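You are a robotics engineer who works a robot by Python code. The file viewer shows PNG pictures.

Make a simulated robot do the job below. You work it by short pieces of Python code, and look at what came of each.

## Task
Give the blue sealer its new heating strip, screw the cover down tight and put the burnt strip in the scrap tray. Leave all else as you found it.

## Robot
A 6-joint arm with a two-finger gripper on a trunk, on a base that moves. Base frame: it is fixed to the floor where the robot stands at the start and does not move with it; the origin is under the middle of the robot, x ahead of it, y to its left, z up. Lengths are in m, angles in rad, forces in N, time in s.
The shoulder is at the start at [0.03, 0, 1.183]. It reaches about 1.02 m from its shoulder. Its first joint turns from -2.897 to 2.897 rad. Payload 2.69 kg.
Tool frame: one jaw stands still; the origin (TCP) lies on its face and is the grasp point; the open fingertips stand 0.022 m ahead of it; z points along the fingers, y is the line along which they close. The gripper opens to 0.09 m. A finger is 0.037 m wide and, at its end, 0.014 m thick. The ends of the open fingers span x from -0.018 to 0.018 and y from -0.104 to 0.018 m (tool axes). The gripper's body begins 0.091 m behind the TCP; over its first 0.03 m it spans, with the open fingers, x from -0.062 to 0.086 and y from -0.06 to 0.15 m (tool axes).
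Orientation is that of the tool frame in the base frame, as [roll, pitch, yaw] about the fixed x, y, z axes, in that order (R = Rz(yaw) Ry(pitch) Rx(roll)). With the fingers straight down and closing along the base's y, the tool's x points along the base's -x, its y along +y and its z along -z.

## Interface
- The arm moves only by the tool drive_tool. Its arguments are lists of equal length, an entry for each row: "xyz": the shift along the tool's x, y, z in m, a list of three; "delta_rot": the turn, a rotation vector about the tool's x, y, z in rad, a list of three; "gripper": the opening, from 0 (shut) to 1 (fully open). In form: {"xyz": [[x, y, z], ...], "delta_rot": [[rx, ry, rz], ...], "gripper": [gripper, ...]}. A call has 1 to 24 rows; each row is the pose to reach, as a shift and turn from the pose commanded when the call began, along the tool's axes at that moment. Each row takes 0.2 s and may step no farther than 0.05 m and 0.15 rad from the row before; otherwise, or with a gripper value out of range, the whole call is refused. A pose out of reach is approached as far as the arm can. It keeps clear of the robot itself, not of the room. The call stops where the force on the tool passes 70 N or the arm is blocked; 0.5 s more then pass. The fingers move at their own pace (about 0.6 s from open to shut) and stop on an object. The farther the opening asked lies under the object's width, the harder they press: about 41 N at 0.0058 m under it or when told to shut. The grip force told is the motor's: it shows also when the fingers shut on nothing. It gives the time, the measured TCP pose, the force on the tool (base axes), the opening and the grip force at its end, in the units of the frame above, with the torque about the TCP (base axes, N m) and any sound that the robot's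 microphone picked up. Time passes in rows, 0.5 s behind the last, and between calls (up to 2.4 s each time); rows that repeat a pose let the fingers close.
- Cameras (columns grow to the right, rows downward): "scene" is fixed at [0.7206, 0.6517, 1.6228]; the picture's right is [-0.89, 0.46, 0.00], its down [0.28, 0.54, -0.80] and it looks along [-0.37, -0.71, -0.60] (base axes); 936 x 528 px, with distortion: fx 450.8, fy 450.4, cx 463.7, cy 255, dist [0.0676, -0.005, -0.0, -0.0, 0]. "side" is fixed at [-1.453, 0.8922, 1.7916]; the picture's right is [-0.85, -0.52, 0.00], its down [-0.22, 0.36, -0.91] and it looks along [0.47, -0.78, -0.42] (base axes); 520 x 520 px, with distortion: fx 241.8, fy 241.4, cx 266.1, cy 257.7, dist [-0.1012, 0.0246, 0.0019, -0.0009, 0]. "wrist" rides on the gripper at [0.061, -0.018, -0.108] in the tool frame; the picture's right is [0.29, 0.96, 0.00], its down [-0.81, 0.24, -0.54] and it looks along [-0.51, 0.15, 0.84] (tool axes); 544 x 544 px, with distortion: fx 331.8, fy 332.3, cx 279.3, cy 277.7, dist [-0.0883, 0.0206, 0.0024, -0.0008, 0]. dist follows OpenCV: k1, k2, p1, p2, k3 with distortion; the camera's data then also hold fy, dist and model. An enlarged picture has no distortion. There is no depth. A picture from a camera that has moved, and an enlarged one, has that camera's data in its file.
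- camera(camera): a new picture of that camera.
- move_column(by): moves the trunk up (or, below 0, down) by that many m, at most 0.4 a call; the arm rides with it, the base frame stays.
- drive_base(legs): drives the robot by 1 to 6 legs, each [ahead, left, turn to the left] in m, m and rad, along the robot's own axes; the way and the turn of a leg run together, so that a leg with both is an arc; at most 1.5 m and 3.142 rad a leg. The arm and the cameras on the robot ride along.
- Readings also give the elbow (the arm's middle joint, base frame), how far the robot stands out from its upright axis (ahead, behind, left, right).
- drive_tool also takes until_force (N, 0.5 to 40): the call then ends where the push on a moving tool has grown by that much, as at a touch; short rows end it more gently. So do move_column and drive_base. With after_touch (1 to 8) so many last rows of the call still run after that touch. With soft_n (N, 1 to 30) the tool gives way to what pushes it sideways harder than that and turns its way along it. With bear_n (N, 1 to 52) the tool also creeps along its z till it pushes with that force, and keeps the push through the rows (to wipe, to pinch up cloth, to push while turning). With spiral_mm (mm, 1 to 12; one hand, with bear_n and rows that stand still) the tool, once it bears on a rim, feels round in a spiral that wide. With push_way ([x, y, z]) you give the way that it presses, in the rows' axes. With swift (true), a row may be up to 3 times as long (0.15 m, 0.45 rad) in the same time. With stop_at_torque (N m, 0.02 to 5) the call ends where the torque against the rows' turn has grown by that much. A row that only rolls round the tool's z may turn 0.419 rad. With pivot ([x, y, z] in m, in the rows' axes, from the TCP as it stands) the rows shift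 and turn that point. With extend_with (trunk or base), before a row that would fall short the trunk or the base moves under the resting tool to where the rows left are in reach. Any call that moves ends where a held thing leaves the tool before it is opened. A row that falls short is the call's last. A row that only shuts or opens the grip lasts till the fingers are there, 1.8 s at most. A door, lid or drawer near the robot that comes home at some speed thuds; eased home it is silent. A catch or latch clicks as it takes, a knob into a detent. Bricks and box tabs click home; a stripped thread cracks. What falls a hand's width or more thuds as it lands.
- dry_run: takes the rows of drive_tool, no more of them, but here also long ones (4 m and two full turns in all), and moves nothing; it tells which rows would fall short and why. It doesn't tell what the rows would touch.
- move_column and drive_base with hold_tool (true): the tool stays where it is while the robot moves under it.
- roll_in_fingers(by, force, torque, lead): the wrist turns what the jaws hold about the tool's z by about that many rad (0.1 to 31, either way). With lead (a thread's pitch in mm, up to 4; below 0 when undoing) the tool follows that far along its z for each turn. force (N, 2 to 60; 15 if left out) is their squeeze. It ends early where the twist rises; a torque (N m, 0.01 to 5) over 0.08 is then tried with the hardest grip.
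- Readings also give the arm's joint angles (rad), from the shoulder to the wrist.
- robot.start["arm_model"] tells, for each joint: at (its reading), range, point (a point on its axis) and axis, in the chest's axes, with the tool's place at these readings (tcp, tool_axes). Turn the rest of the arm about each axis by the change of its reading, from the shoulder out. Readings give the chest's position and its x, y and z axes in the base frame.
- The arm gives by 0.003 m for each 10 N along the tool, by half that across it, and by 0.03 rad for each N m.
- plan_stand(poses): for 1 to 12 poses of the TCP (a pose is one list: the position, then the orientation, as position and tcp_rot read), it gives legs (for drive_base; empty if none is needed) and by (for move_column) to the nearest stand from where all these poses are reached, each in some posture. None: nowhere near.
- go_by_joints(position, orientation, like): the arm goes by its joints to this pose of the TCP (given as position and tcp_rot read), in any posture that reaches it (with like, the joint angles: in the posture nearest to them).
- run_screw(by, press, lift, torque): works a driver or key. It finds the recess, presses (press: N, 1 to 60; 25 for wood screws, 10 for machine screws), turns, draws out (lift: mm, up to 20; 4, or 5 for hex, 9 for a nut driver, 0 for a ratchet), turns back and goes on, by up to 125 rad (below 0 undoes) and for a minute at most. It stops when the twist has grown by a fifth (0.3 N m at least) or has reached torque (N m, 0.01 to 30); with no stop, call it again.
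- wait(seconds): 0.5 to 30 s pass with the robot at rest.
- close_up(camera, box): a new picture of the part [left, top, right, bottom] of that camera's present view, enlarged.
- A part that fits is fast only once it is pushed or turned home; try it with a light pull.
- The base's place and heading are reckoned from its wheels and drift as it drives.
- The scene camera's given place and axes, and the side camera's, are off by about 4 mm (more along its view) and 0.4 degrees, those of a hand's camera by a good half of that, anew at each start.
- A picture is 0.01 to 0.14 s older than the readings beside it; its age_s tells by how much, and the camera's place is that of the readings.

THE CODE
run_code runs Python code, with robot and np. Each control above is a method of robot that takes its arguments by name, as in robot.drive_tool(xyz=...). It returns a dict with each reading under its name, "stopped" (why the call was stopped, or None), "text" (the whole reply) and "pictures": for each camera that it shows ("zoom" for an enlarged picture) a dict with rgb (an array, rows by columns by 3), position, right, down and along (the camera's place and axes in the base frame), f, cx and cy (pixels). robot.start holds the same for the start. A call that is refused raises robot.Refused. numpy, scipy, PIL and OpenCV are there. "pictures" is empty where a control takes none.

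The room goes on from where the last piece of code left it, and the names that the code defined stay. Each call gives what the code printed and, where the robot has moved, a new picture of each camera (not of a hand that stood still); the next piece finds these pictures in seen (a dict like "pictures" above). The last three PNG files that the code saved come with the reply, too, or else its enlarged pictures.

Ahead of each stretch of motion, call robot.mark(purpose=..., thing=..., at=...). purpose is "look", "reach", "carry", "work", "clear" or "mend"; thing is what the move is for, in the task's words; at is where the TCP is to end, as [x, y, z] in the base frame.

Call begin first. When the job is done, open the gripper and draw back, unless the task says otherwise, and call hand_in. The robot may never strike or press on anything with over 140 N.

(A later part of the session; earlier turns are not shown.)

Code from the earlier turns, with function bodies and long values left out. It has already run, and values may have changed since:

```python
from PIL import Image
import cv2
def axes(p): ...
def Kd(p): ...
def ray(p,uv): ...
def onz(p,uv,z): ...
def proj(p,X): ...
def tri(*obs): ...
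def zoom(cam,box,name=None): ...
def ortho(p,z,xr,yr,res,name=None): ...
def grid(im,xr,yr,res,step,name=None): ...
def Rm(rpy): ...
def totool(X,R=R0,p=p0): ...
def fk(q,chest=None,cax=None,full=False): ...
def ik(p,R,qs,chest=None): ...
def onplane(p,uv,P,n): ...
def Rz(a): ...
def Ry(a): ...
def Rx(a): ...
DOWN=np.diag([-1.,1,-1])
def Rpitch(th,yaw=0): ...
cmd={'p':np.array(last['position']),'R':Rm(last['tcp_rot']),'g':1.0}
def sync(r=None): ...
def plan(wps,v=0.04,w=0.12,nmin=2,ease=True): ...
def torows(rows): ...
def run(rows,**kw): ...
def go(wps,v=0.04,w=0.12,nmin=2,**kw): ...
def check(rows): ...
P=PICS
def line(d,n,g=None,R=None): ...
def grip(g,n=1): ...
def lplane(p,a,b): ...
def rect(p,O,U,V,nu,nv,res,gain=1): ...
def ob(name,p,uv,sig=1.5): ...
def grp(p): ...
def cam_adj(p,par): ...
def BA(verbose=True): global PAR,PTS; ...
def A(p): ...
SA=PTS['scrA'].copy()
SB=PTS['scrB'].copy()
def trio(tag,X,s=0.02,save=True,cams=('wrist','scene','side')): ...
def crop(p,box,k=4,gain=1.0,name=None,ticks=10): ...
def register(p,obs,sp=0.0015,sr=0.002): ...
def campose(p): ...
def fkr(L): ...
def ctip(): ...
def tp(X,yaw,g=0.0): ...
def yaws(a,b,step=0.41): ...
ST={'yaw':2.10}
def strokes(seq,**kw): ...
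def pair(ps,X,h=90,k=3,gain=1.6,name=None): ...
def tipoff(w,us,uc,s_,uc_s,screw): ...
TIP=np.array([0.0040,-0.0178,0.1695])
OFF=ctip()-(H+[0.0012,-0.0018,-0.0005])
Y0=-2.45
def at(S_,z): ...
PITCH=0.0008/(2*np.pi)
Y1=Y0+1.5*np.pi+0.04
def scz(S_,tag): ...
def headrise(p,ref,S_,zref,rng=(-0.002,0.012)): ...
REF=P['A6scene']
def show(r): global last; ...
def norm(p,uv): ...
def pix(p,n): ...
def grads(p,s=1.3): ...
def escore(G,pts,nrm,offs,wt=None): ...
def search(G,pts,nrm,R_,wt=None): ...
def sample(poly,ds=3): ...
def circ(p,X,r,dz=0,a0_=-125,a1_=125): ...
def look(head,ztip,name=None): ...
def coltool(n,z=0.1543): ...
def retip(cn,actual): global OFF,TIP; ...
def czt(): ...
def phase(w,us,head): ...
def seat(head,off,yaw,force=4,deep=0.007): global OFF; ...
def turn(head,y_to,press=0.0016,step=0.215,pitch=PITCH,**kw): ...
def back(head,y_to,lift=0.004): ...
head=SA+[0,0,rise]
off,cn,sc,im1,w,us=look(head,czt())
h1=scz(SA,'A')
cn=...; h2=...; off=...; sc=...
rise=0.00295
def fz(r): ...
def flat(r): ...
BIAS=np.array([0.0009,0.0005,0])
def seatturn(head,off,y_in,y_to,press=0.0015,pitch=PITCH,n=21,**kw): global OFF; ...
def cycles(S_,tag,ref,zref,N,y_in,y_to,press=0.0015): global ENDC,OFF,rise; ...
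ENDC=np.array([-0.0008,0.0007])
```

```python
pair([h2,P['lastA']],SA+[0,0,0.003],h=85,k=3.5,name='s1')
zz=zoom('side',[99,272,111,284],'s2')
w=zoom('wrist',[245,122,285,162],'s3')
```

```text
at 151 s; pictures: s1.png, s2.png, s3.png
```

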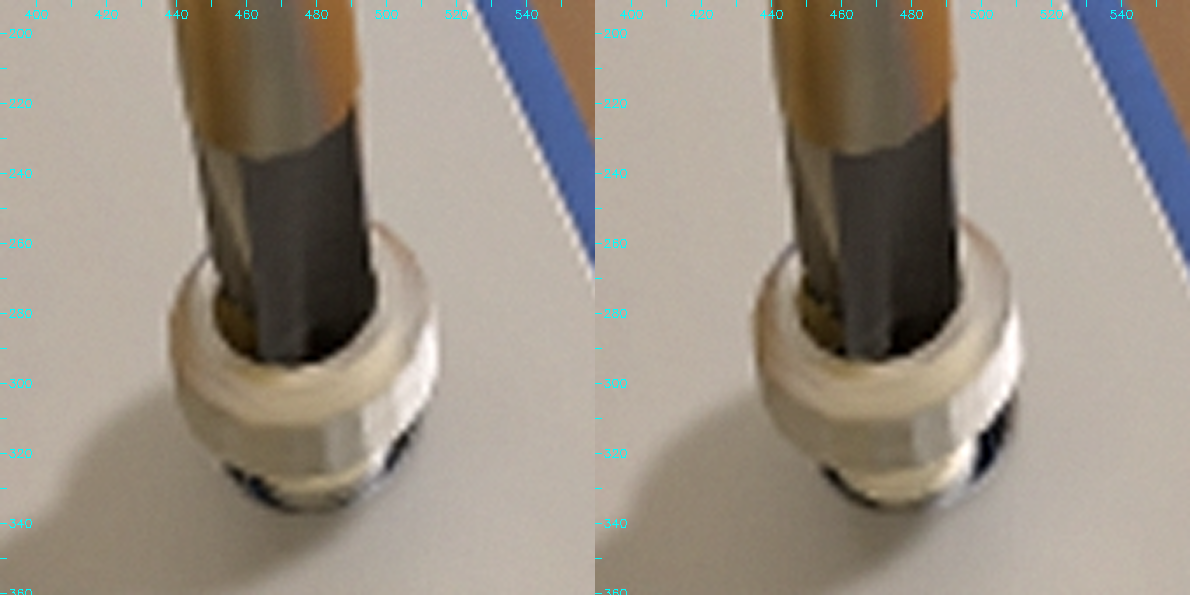

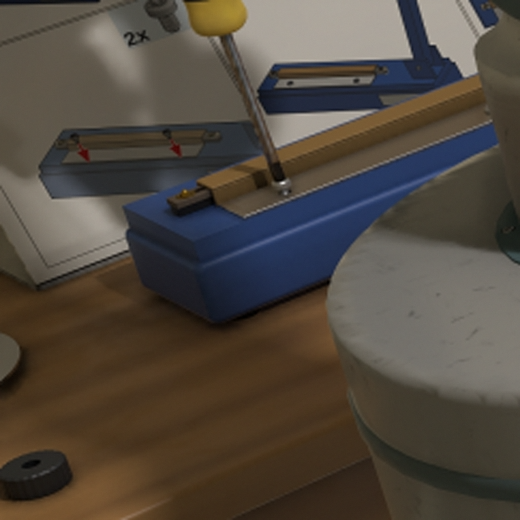

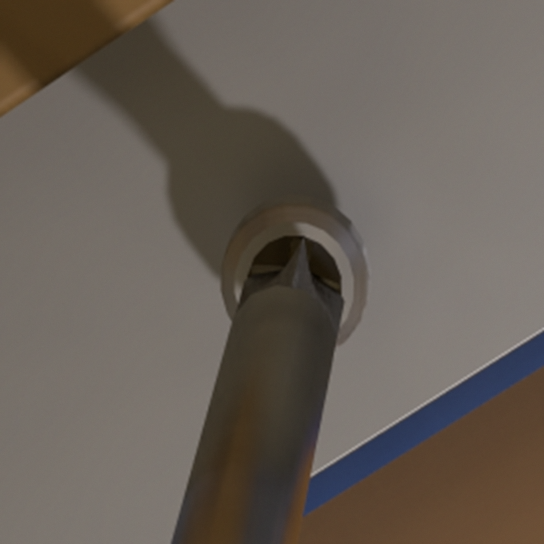

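```python
wA=zoom('wrist',[190,95,290,195],'s1');wB=zoom('wrist',[385,15,460,90],'s2')
crop(w,(200,185,390,365),4,2.0,'s3');
```

```text
at 151 s; pictures: s1.png, s2.png, s3.png
```

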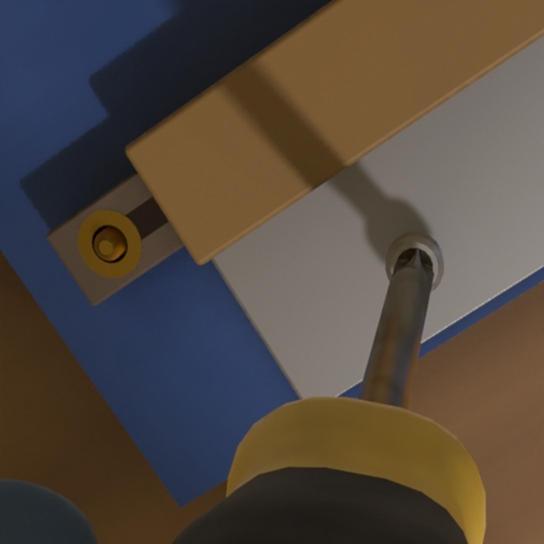

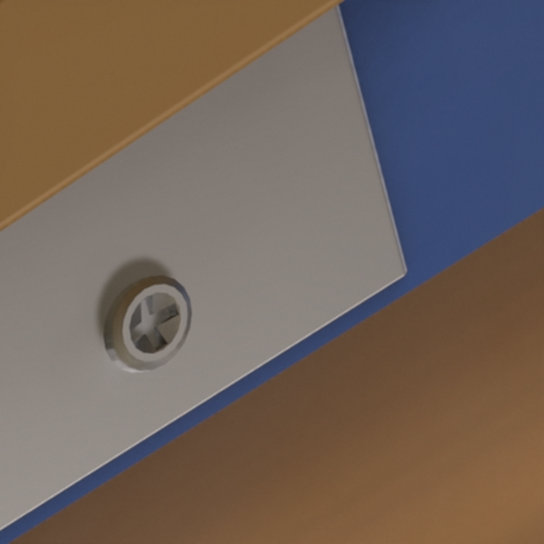

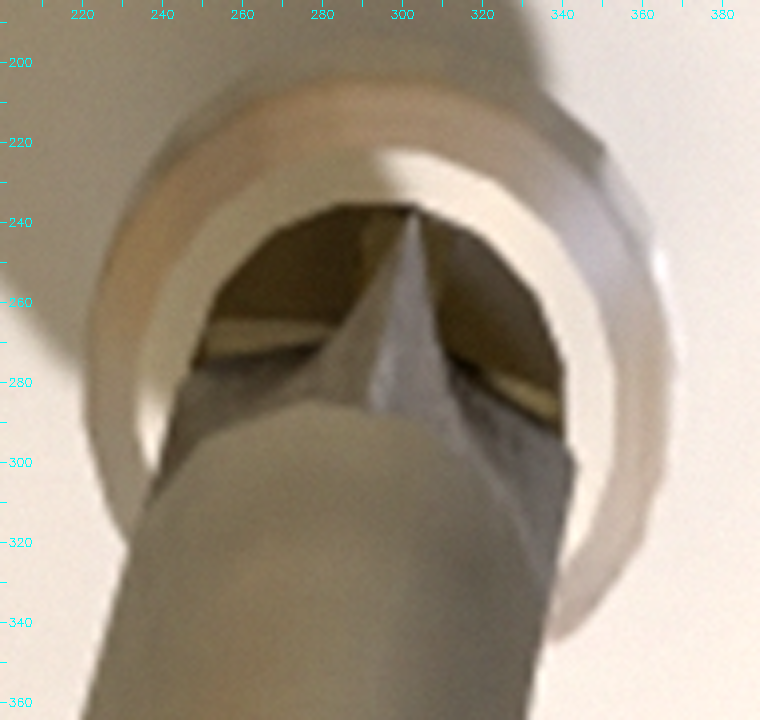

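```python
register(wA,[(wA,(109.5,244.5),PTS['eyeA']),(wA,(105.5,249),PTS['pinA']),(wB,(155,323),SB),(wB,(406,272),PTS['plB']),(wA,(125,150),PTS['chA_far']),(wA,(198,265),PTS['chA_near'])])
u0=proj(A(h2),SA+[0,0,0.00295])[0];print(u0)
X,e=tri((A(w),(293.5,284)),(A(P['lastA']),u0+[-3.3,-1.3]));print((X-SA)*1e3,e)
```

```text
reg [ 0.7639 -0.3331  0.1598 -0.4536 -0.2672 -0.6658] [-0.1 -0.4  0.1 -1.6 -0.3  0.2  0.3 -0.1 -0.2  0.5  0.2  1.4]
[475.8741 277.1935]
[0.4532 0.032  3.5013] [7.060491620287648e-05, 7.060491620270182e-05]
at 151 s; pictures: none, as the robot has not moved
```

```python
phB=phase(wB,np.array([155,423.]),SB) if False else None
cur=ctip()-OFF
HB=at(SB,SB[2]+0.005)
robot.mark(purpose='reach',thing='rear cover screw',at=tp(HB,-1.6)[0].tolist())
ys=yaws(Y1,-1.6,0.36);n=len(ys);seq=[(cur+[0,0,0.003],Y1),(cur+[0,0,0.008],Y1),(cur+[0,0,0.014],Y1)]
for i,y in enumerate(ys):
    t=(i+1)/n;s_=min(1,t*1.12);s_=s_*s_*(3-2*s_)
    seq.append((np.r_[cur[:2]+(HB-cur)[:2]*s_,(cur[2]+0.014)*(1-t**3)+HB[2]*t**3+0.008*np.sin(np.pi*t)],y))
r=strokes(seq,swift=True)
off,cn,sc,im,w,us=look(SB,czt(),'s1');print(off,sc,coltool(cn),phase(w,us,SB))
hB0=scz(SB,'B');hA=scz(SA,'A');P['Afree']=hA
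Image.fromarray(np.hstack([pair([hA],SA+[0,0,0.005]),pair([hB0],SB+[0,0,0.008])])).save('s2.png');print(proj(A(hB0),np.r_[SB[:2]+off,czt()+0.0152]))
```

```text
t 154.4 pos [0.6182, -0.0105, 1.0407] rot [3.14, 0.005, 1.551] F [1.1, 0.2, -1.0] T [-0.01, 0.0, 0.02] w 0.0315 g 40.6
[-0.0001  0.0002] (np.float64(0.55), np.float64(0.47)) [ 0.0113 -0.0132  0.1543] (np.float64(0.5180363775941992), np.float64(0.0))
[[460.8293 189.2674]]
at 154 s; pictures: scene, wrist, side, s1.png, s2.png
```

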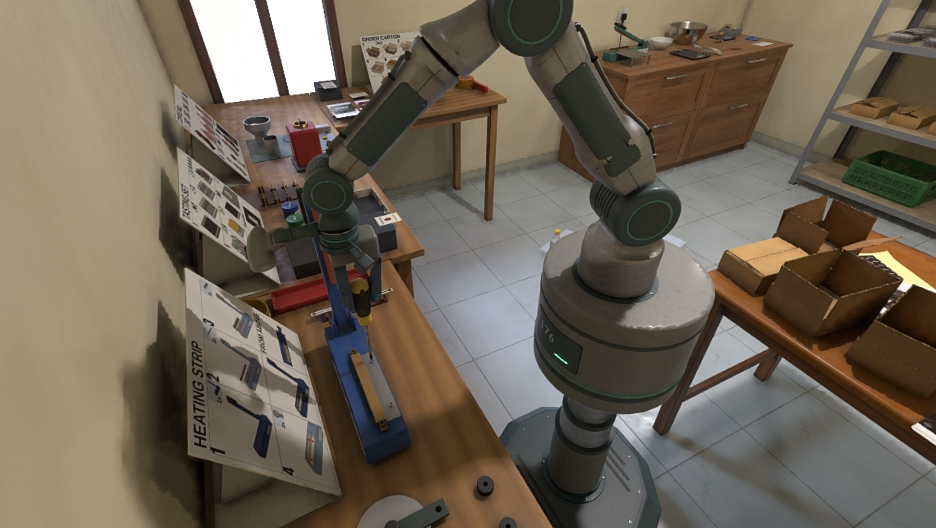

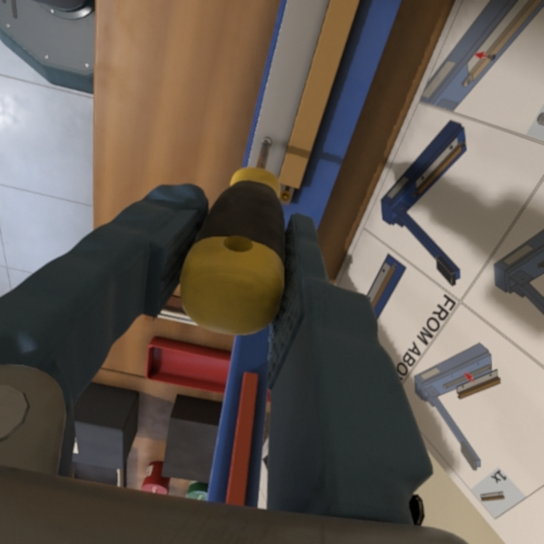

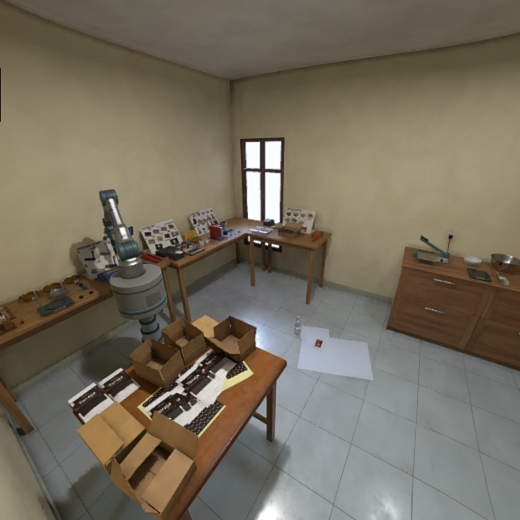

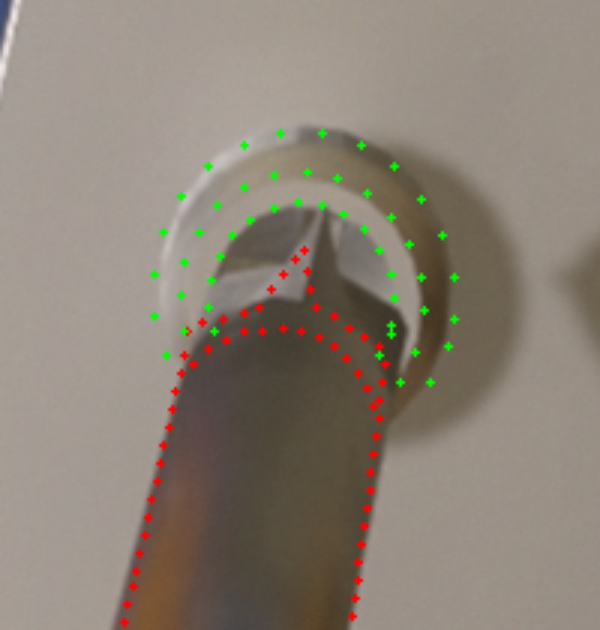

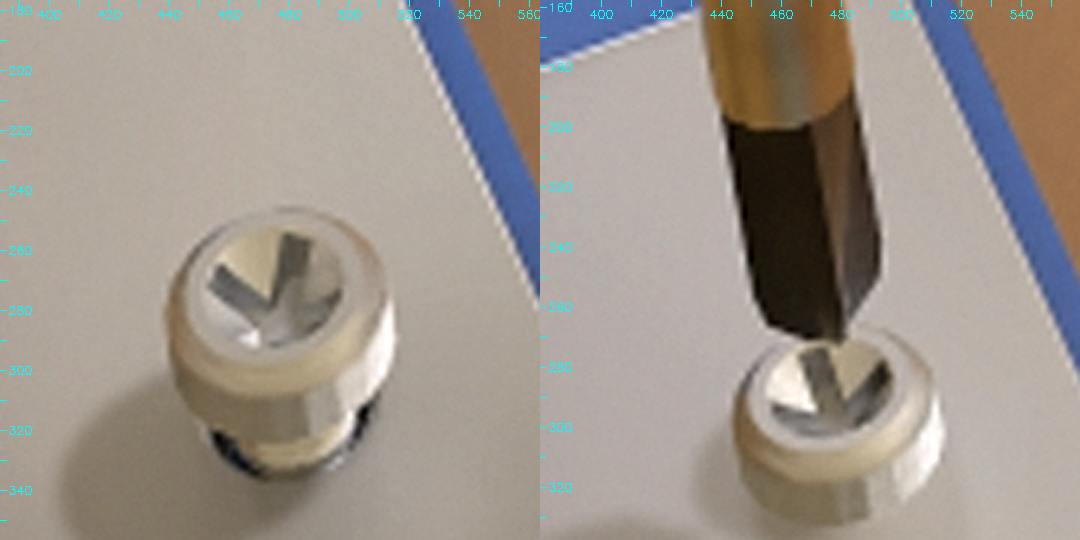

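```python
o_=np.clip(us.astype(int),110,434)-100
def fromdisp(q): return norm(w,(np.array(q,float)-1)/3+o_)
BIT=[fromdisp([(140,550),(186,355),(216,288),(290,268),(323,205),(338,272),(398,308),(407,328),(391,395),(366,560)]),fromdisp([(190,352),(215,318),(255,298),(305,300),(350,318),(380,350),(389,390)])]
BIT+= [BIT[0][2:8]]
COLN=fromdisp((280,410))
Xc,e=tipoff(w,us+[0,1],pix(w,COLN),hB0,(461.5,182),SB);print((Xc-SB)*1e3,e,czt()-SB[2],coltool(COLN))
print('seated collar over head', (tipoff(P['A6wrist'],(288,287),(281,325),P['A6scene'],(468,222),SA+[0,0,0.0013])[0]-SA-[0,0,0.0013])*1e3)
off,cn,sc,im,w,us=look(SB,Xc[2]-0.0152,'s1');print(off,sc,coltool(cn))
```

```text
reg [ 0.112   0.7479 -0.1347  0.0246 -0.0035  0.001 ] [ 0. -0.]
[-0.2323  1.1903 22.6223] [7.641354687067324e-07, 7.641354688465669e-07] 0.0050000000000001155 [ 0.0117 -0.0133  0.1543]
reg [ 1.3439 -0.2512 -0.2363 -0.0088 -0.0425 -0.005 ] [-0. -0.]
seated collar over head [-0.1258  0.0141 12.787 ]
[-0.0003  0.0011] (np.float64(0.75), np.float64(0.47)) [ 0.0117 -0.0133  0.1543]
at 154 s; pictures: s1.png
```

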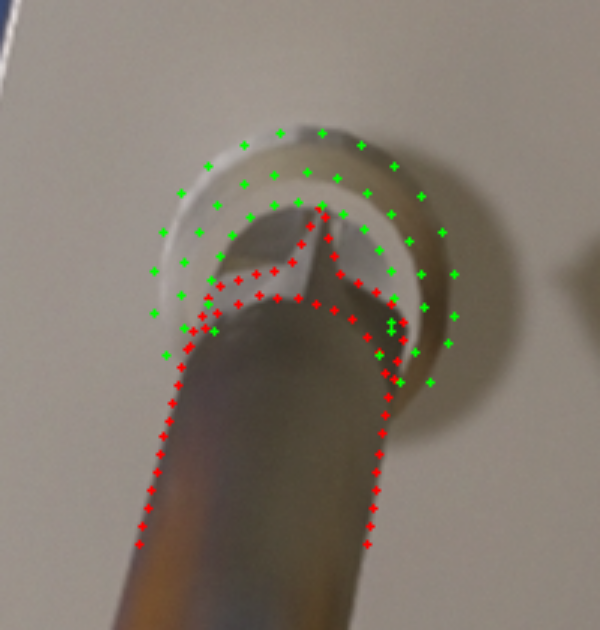

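```python
_look=look
def look(head,ztip,name=None):
    off,cn,sc,im,w,us=_look(head,ztip+0.0011,name);c=coltool(cn)
    return off+(cmd['R']@np.array([c[0]-0.0045,c[1]+0.0145,0])*0.013/0.154)[:2],cn,sc,im,w,us
OFF[2]-=0.0010
off,cn,sc,im,w,us=look(SB,czt());print(off)
retip(cn,np.r_[SB[:2]+off,0]);print(TIP,OFF)
robot.mark(purpose='work',thing='rear cover screw',at=tp(at(SB,0.862),-1.6)[0].tolist())
yb=-1.64;z=SB[2]-0.0035
r=strokes([(at(SB,SB[2]+0.002),yb),(at(SB,z+0.002),yb),(at(SB,z),yb),(at(SB,z-0.0018),yb),(at(SB,z-0.0033),yb)])
off,cn,sc,im,w,us=look(SB,z,'s1');print(off,sc,coltool(cn),fz(r),flat(r))
REFB=scz(SB,'B');pair([REFB],SB+[0,0,0.008],name='s2');print(proj(A(REFB),SB+[0,0,0.0128]))
```

```text
[-0.0002  0.0017]
[ 0.0124 -0.0148  0.1695] [-0.0023 -0.0005 -0.0003]
t 155.6 pos [0.6187, -0.0139, 1.0326] rot [-3.137, -0.001, 1.505] F [0.4, -0.6, 7.6] T [0.13, 0.21, 0.0] w 0.0315 g 41.2
[-0.     -0.0003] (np.float64(0.72), np.float64(0.51)) [ 0.0117 -0.0133  0.1543] 8.6 [-0.4939  0.0802]
[[466.1794 225.3079]]
at 156 s; pictures: scene, wrist, side, s1.png, s2.png
```

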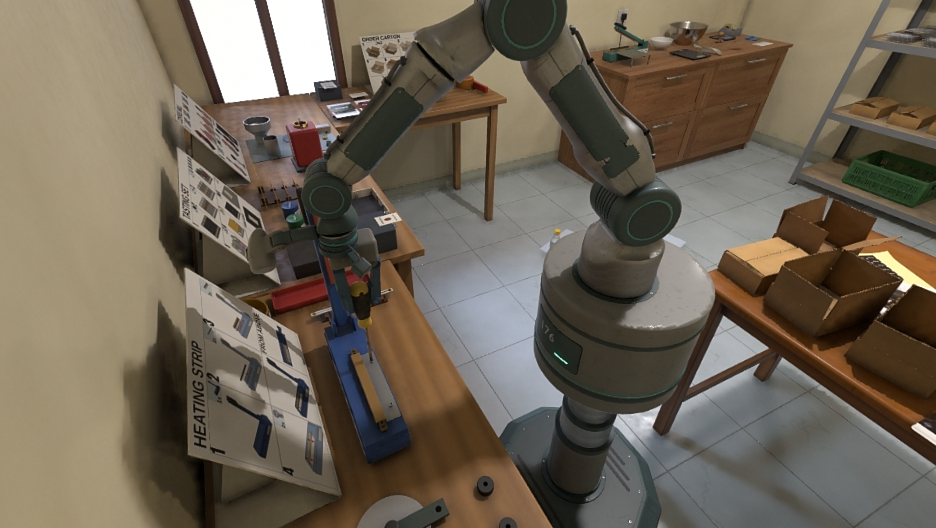

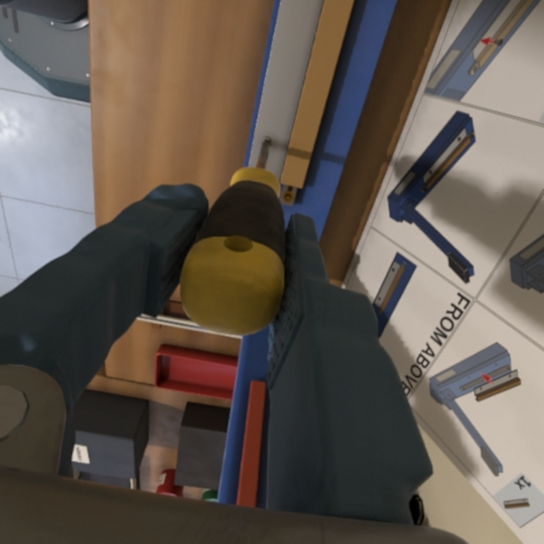

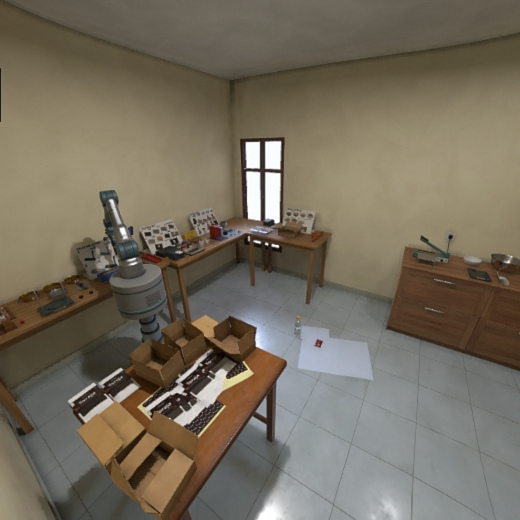

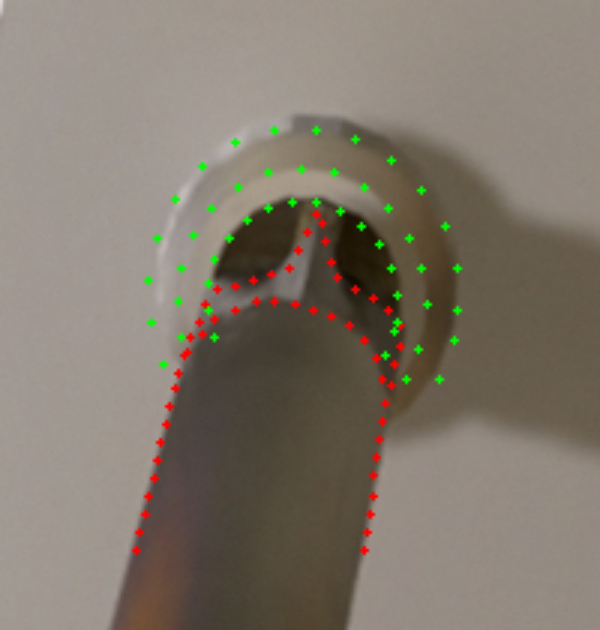

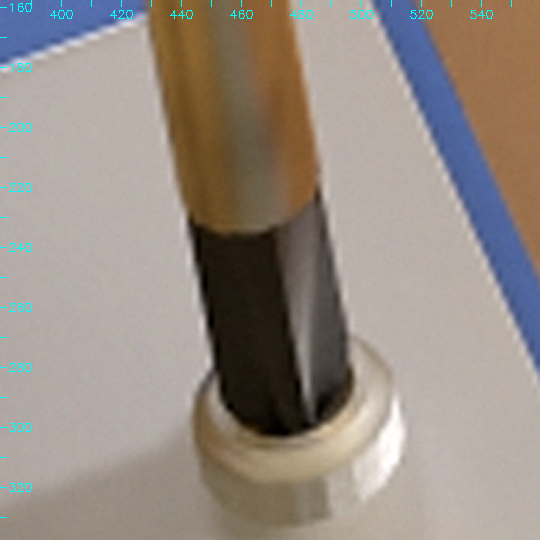

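```python
r=strokes([(at(SB,z-0.0033),-1.60),(at(SB,z-0.0036),-1.56),(at(SB,z-0.0045),-1.53),(at(SB,z-0.0055),-1.50),(at(SB,z-0.0058),-1.46),(at(SB,z-0.0058),-1.42)])
off,cn,sc,im,w,us=look(SB,z,'s1');print(off,sc,coltool(cn),fz(r),flat(r))
REFB=scz(SB,'B');pair([REFB],SB+[0,0,0.008],name='s2');
```

```text
t 157.1 pos [0.6217, -0.0103, 1.0315] rot [-3.134, 0.001, 1.722] F [-1.1, -0.3, 14.8] T [0.09, 0.38, 0.0] w 0.0315 g 40.6
[ 0.     -0.0002] (np.float64(0.74), np.float64(0.55)) [ 0.0117 -0.0133  0.1543] 15.8 [-0.5914 -0.3683]
at 157 s; pictures: scene, wrist, side, s1.png, s2.png
```

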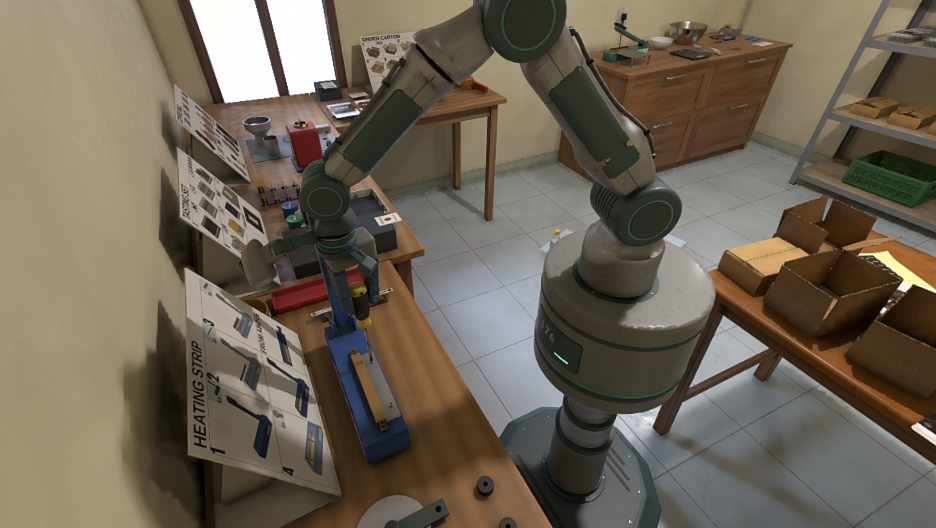

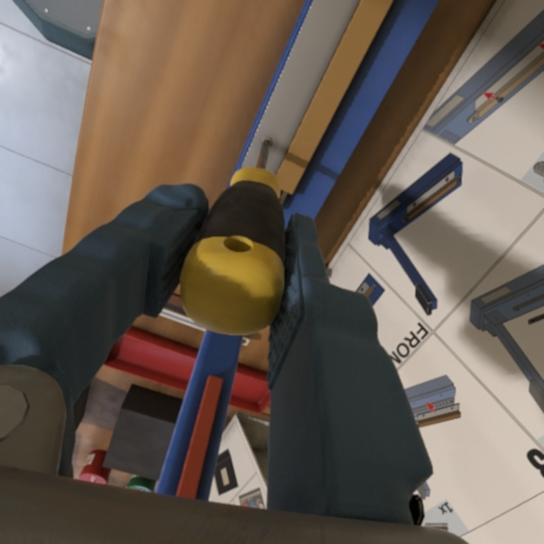

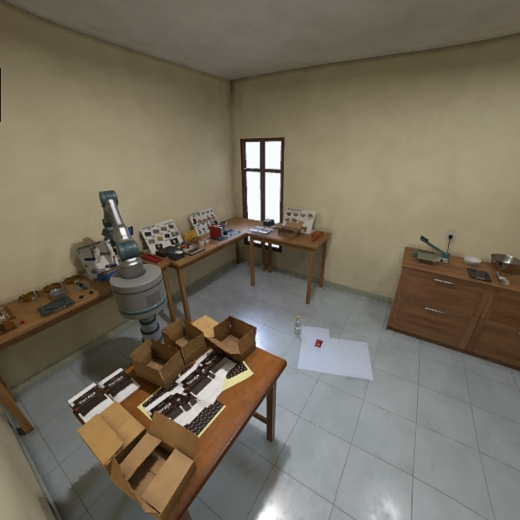

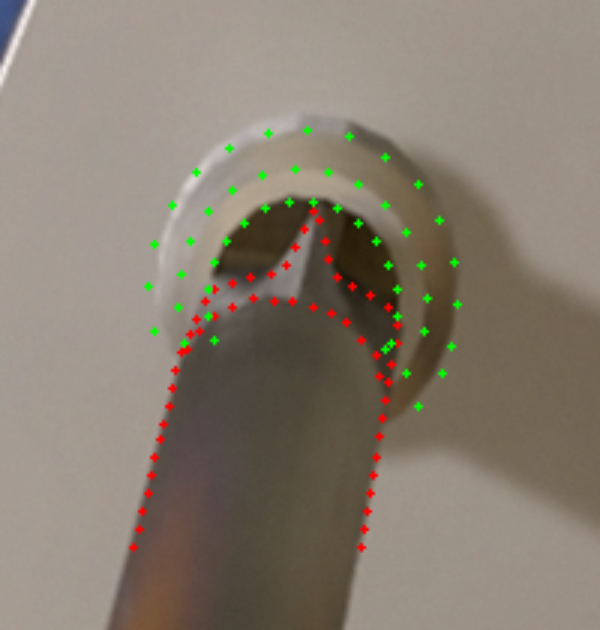

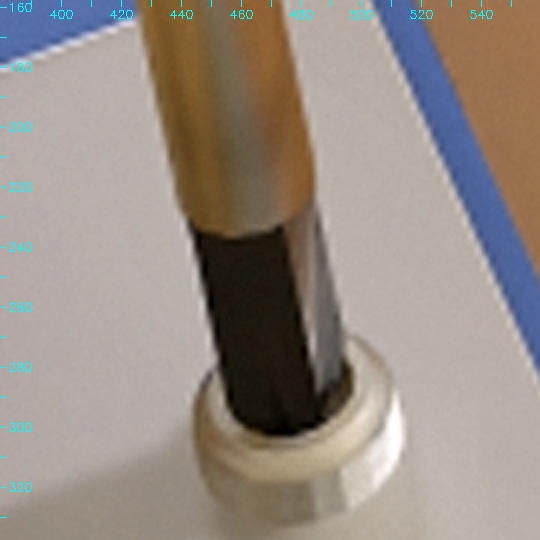

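```python
r=strokes([(at(SB,z-0.0055),y) for y in(-1.38,-1.34,-1.30)])
off,cn,sc,im,w,us=look(SB,z,'s1');print(off,sc,coltool(cn),fz(r),flat(r))
h=scz(SB,'B');pair([REFB,h],SB+[0,0,0.008],name='s2');
```

```text
t 158.1 pos [0.6231, -0.009, 1.0323] rot [-3.134, 0.001, 1.839] F [-0.9, 0.4, 15.2] T [0.02, 0.38, -0.02] w 0.0315 g 40.8
[ 0.0001 -0.0003] (np.float64(0.73), np.float64(0.53)) [ 0.012  -0.0133  0.1543] 16.2 [-0.4535 -0.6003]
at 158 s; pictures: scene, wrist, side, s1.png, s2.png
```

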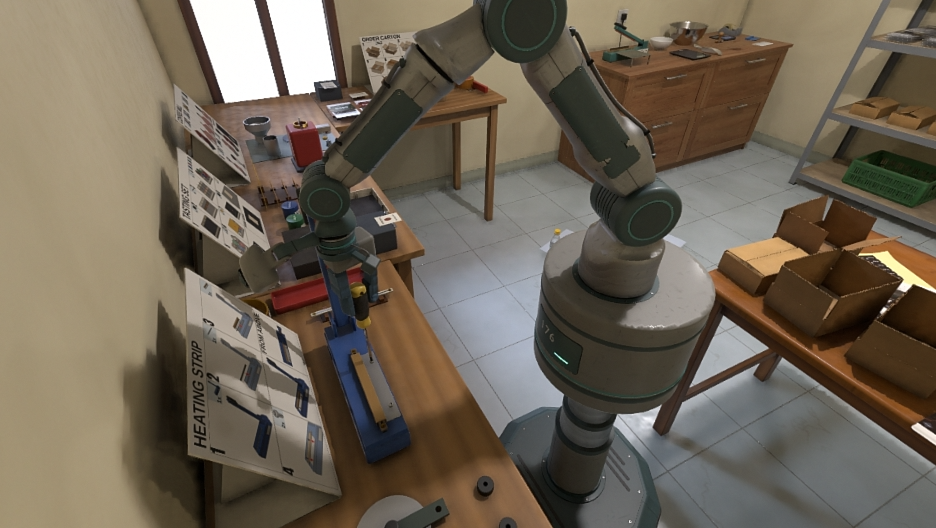

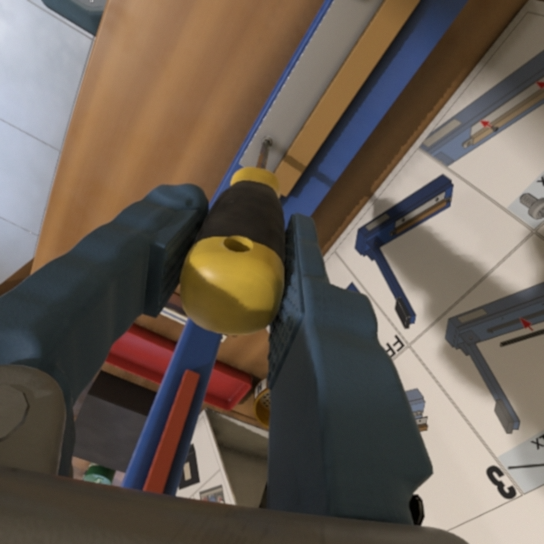

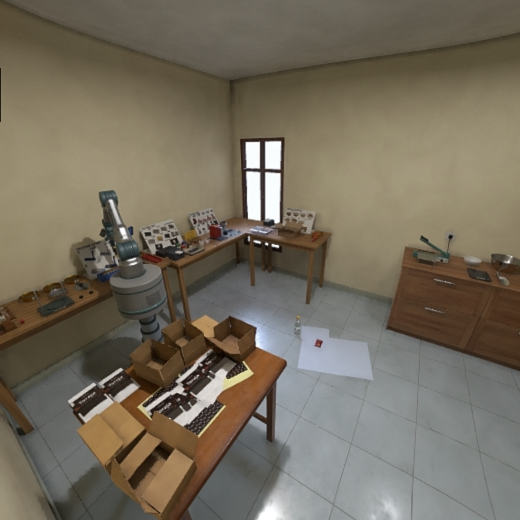

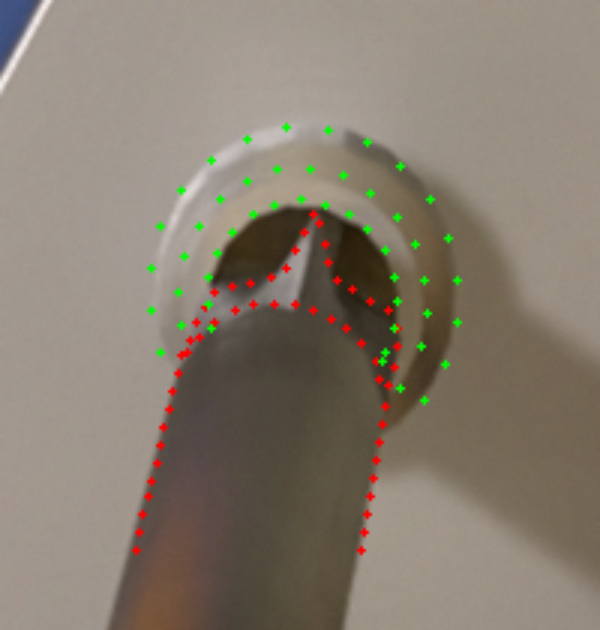

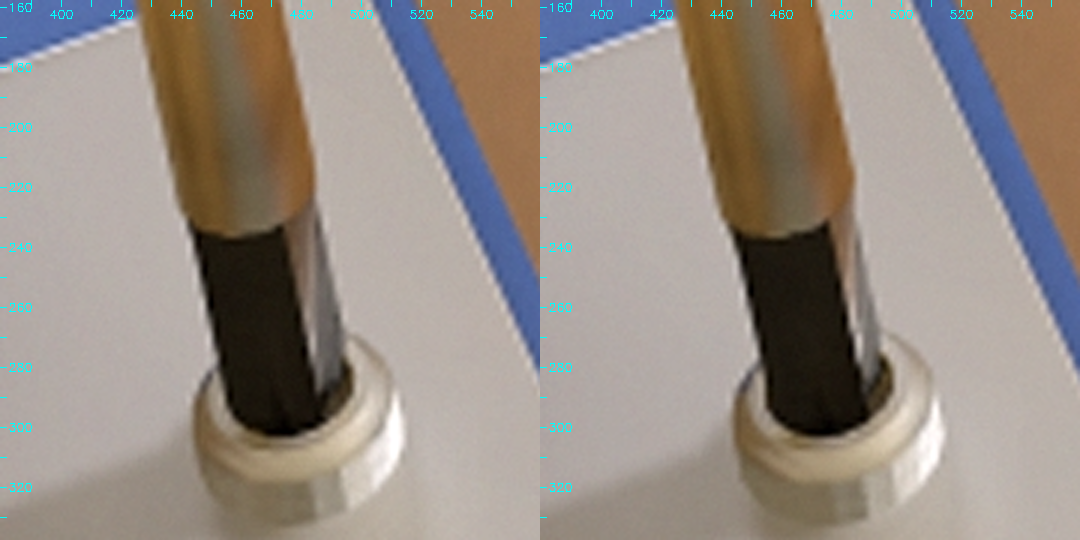

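```python
OFF[2]-=0.0007
YB0,YB1=-2.15,2.60
ys=yaws(-1.30,YB1,0.235);e_=np.ones(len(ys));e_[-2]=0.6;e_[-1]=0
ENDC=np.array([0.0,0.0])
r=strokes([(at(SB,z-0.0015-0.003*max(0,1-(i+1)/4)+PITCH*(y+1.3))+Rz(y)@DOWN@BIAS*0.6*e,y) for i,(y,e) in enumerate(zip(ys,e_))],swift=True)
s_=scz(SB,'B');rise,q_=headrise(s_,REFB,SB,0.0);print(rise,q_,fz(r),flat(r))
off,cn,sc,im,w,us=look(SB+[0,0,rise],z+rise);print(off,sc,coltool(cn))
BIAS=BIAS*0.7
if abs(rise-0.0005)<0.0002 and np.linalg.norm(off)<0.0012:
    cycles(SB,'B',REFB,0.0,2,YB0,YB1)
```

```text
t 162.1 pos [0.5853, -0.0061, 1.0323] rot [-3.135, 0.001, -0.545] F [-1.1, 1.3, 7.5] T [0.25, 0.18, 0.07] w 0.0315 g 40.8
0.0005499999999999958 0.9790256 8.5 [-1.9993  1.1115]
[0.0001 0.0001] (np.float64(0.78), np.float64(0.63)) [ 0.0119 -0.0133  0.1543]
t 165.9 pos [0.6097, -0.0197, 1.0384] rot [3.139, 0.003, 0.999] F [-0.1, 0.8, 0.1] T [0.01, -0.03, 0.02] w 0.0315 g 41.1
  hover off [ 0.3158 -1.4912] (np.float64(0.75), np.float64(0.6)) [ 11.5314 -13.3953]
t 171.2 pos [0.5845, -0.0059, 1.0326] rot [-3.136, 0.009, -0.54] F [-0.7, 1.3, 5.1] T [0.13, 0.16, -0.03] w 0.0315 g 40.8
  rise 1.2 0.98 end off [-0.0195  0.2561] [ 12.1448 -13.1917] Fz 6.1 Flat [-1.5643  0.4771]
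t 175.5 pos [0.6079, -0.0162, 1.0392] rot [-3.141, -0.001, 0.991] F [-0.2, 1.0, -1.1] T [0.0, -0.02, 0.0] w 0.0315 g 41.1
  hover off [-0.0798  3.0195] (np.float64(0.78), np.float64(0.5)) [ 12.0514 -13.3022]
t 180.8 pos [0.5851, -0.0058, 1.0335] rot [-3.135, 0.002, -0.537] F [0.3, 0.5, 4.0] T [0.25, -0.04, 0.01] w 0.0315 g 40.8
  rise 1.85 0.97 end off [-0.1583  0.1096] [ 12.2424 -13.1823] Fz 5.0 Flat [-0.3177  1.2612]
at 181 s; pictures: scene, wrist, side, s1.png
```

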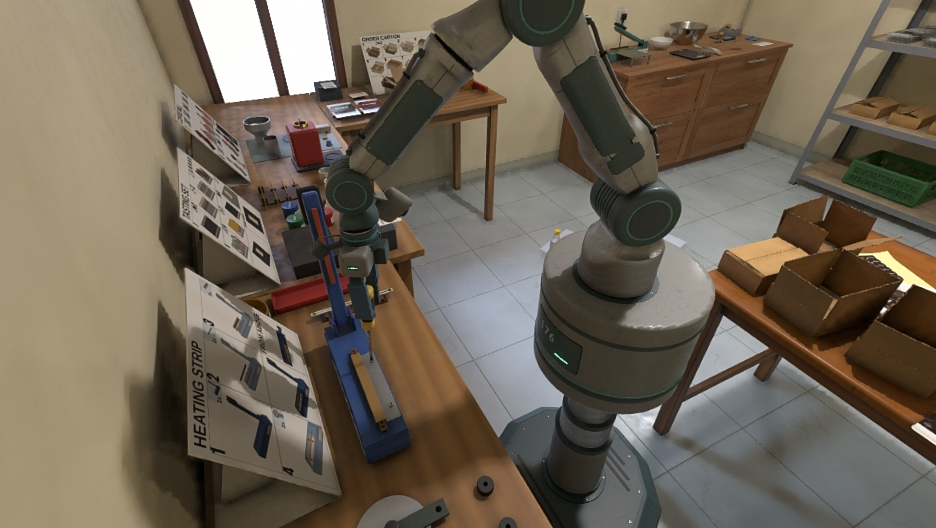

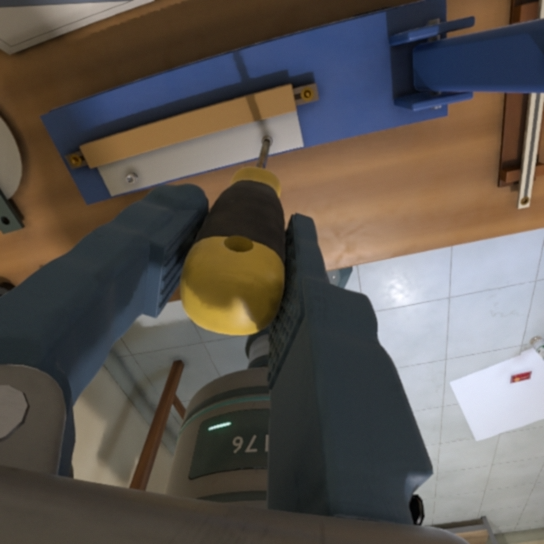

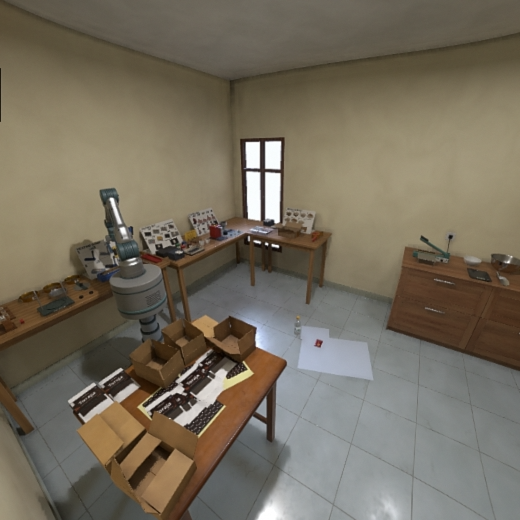

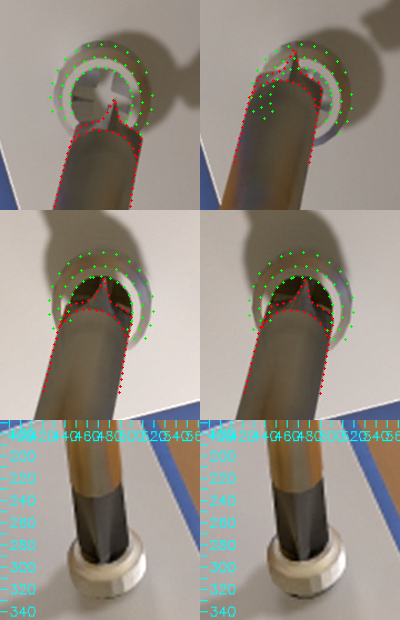

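```python
P['w11']=seen['wrist'];P['w11a']=zoom('wrist',[480,155,544,219],'s2');P['w11b']=zoom('wrist',[250,70,340,160],'s3');P['w11c']=zoom('wrist',[60,125,150,215])
cycles(SB,'B',REFB,0.0,3,YB0,YB1)
```

```text
t 184.4 pos [0.6083, -0.0191, 1.0402] rot [3.141, 0.001, 1.002] F [0.2, -0.7, -1.1] T [-0.03, -0.02, 0.01] w 0.0315 g 40.9
  hover off [-0.6428 -0.7384] (np.float64(0.77), np.float64(0.59)) [ 12.1147 -13.2924]
t 189.7 pos [0.5841, -0.0052, 1.0346] rot [-3.141, 0.001, -0.545] F [0.0, 0.3, 3.6] T [0.14, 0.03, -0.01] w 0.0315 g 40.7
  rise 2.45 0.94 end off [-0.0583  0.266 ] [ 12.8266 -13.0713] Fz 4.6 Flat [-0.6789  0.6601]
t 193.3 pos [0.6105, -0.0188, 1.0415] rot [3.138, 0.005, 0.998] F [0.1, -0.7, -0.9] T [-0.02, -0.02, 0.0] w 0.0315 g 40.5
  hover off [1.7429 0.2854] (np.float64(0.74), np.float64(0.62)) [ 12.6318 -13.09  ]
t 198.8 pos [0.5826, -0.0045, 1.035] rot [-3.135, -0.001, -0.543] F [-0.4, -0.1, 4.4] T [0.17, -0.17, -0.02] w 0.0315 g 40.6
  rise 3.1 0.86 end off [-0.1892  0.1693] [ 13.4171 -12.9354] Fz 5.4 Flat [0.3766 0.8009]
t 203.0 pos [0.6091, -0.0198, 1.0409] rot [-3.138, 0.002, 0.99] F [-1.1, 0.1, -0.3] T [-0.02, -0.03, 0.01] w 0.0315 g 40.8
  hover off [0.3689 0.3573] (np.float64(0.8), np.float64(0.58)) [ 13.4171 -12.9354]
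t 208.3 pos [0.5809, -0.0043, 1.036] rot [-3.134, -0.001, -0.539] F [0.1, 1.4, 6.8] T [0.14, -0.21, -0.03] w 0.0315 g 40.2
  rise 4.1 0.81 end off [-0.1804  0.1182] [ 14.064  -12.8069] Fz 7.8 Flat [0.3011 0.5506]
at 208 s; pictures: scene, wrist, side, s2.png, s3.png, s1.png
```

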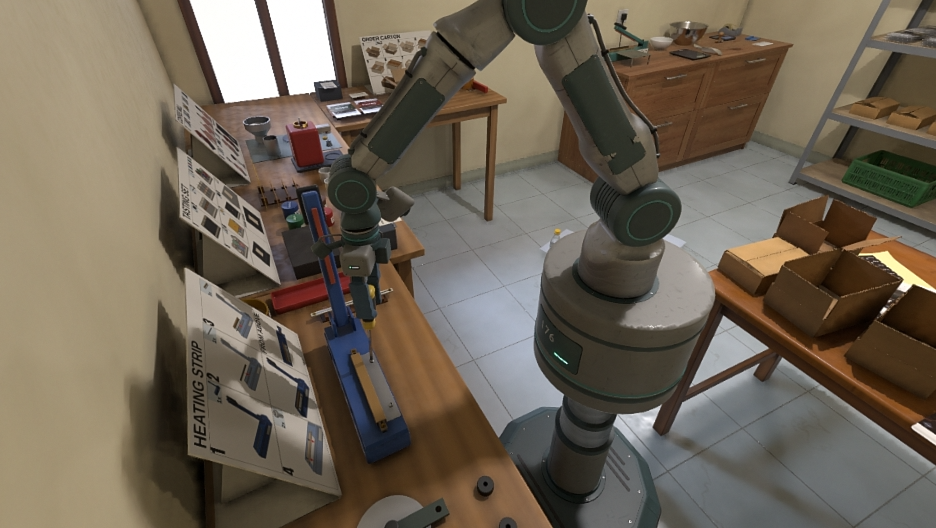

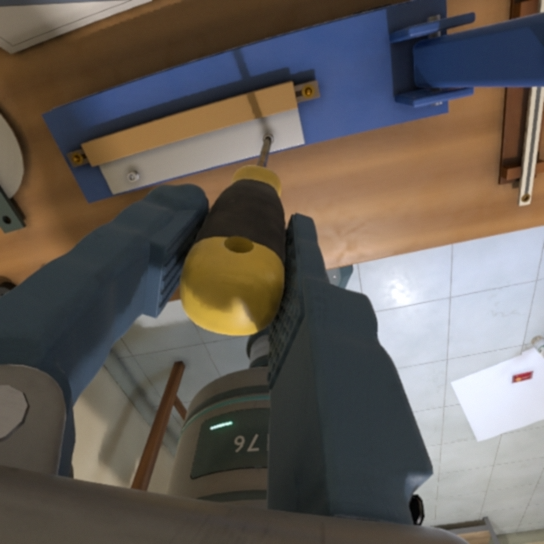

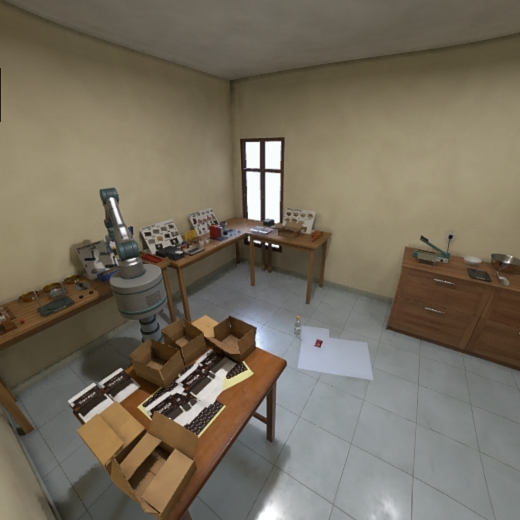

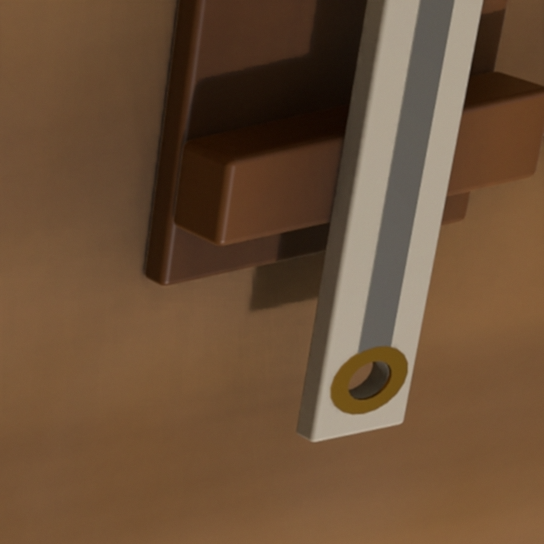

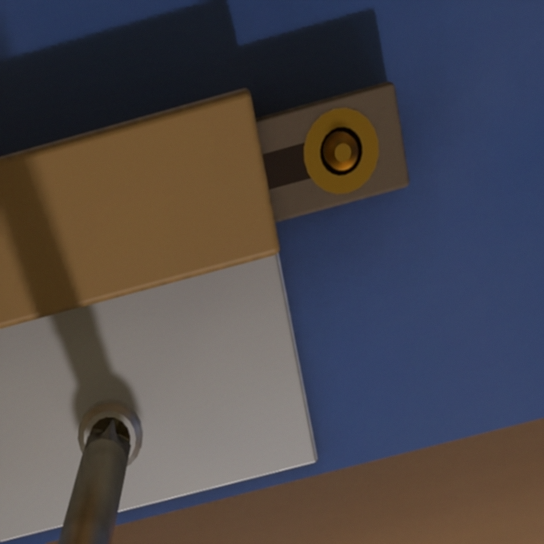

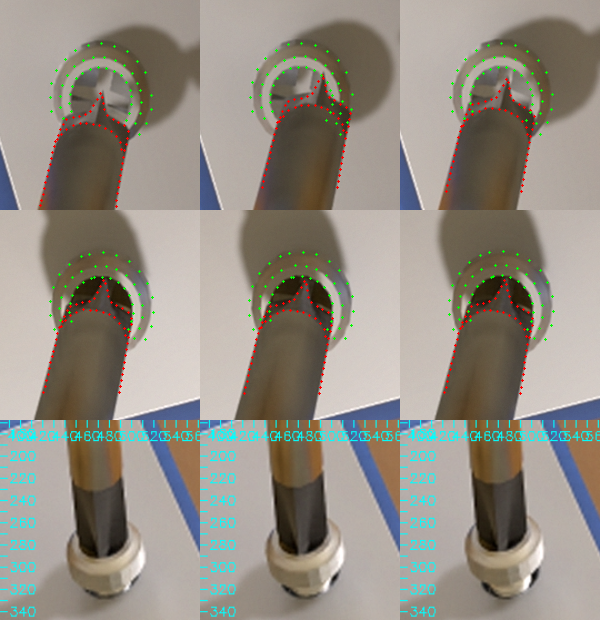

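```python
wA=zoom('wrist',[60,125,150,215],'s1');wB=zoom('wrist',[245,75,325,155],'s2')
hA=scz(SA,'A');hB=scz(SB,'B')
Image.fromarray(np.hstack([pair([hA],SA+[0,0,0.003],h=65,k=4.5),pair([hB],SB+[0,0,0.003],h=65,k=4.5)])).save('s3.png')
```

```text
at 208 s; pictures: s1.png, s2.png, s3.png
```

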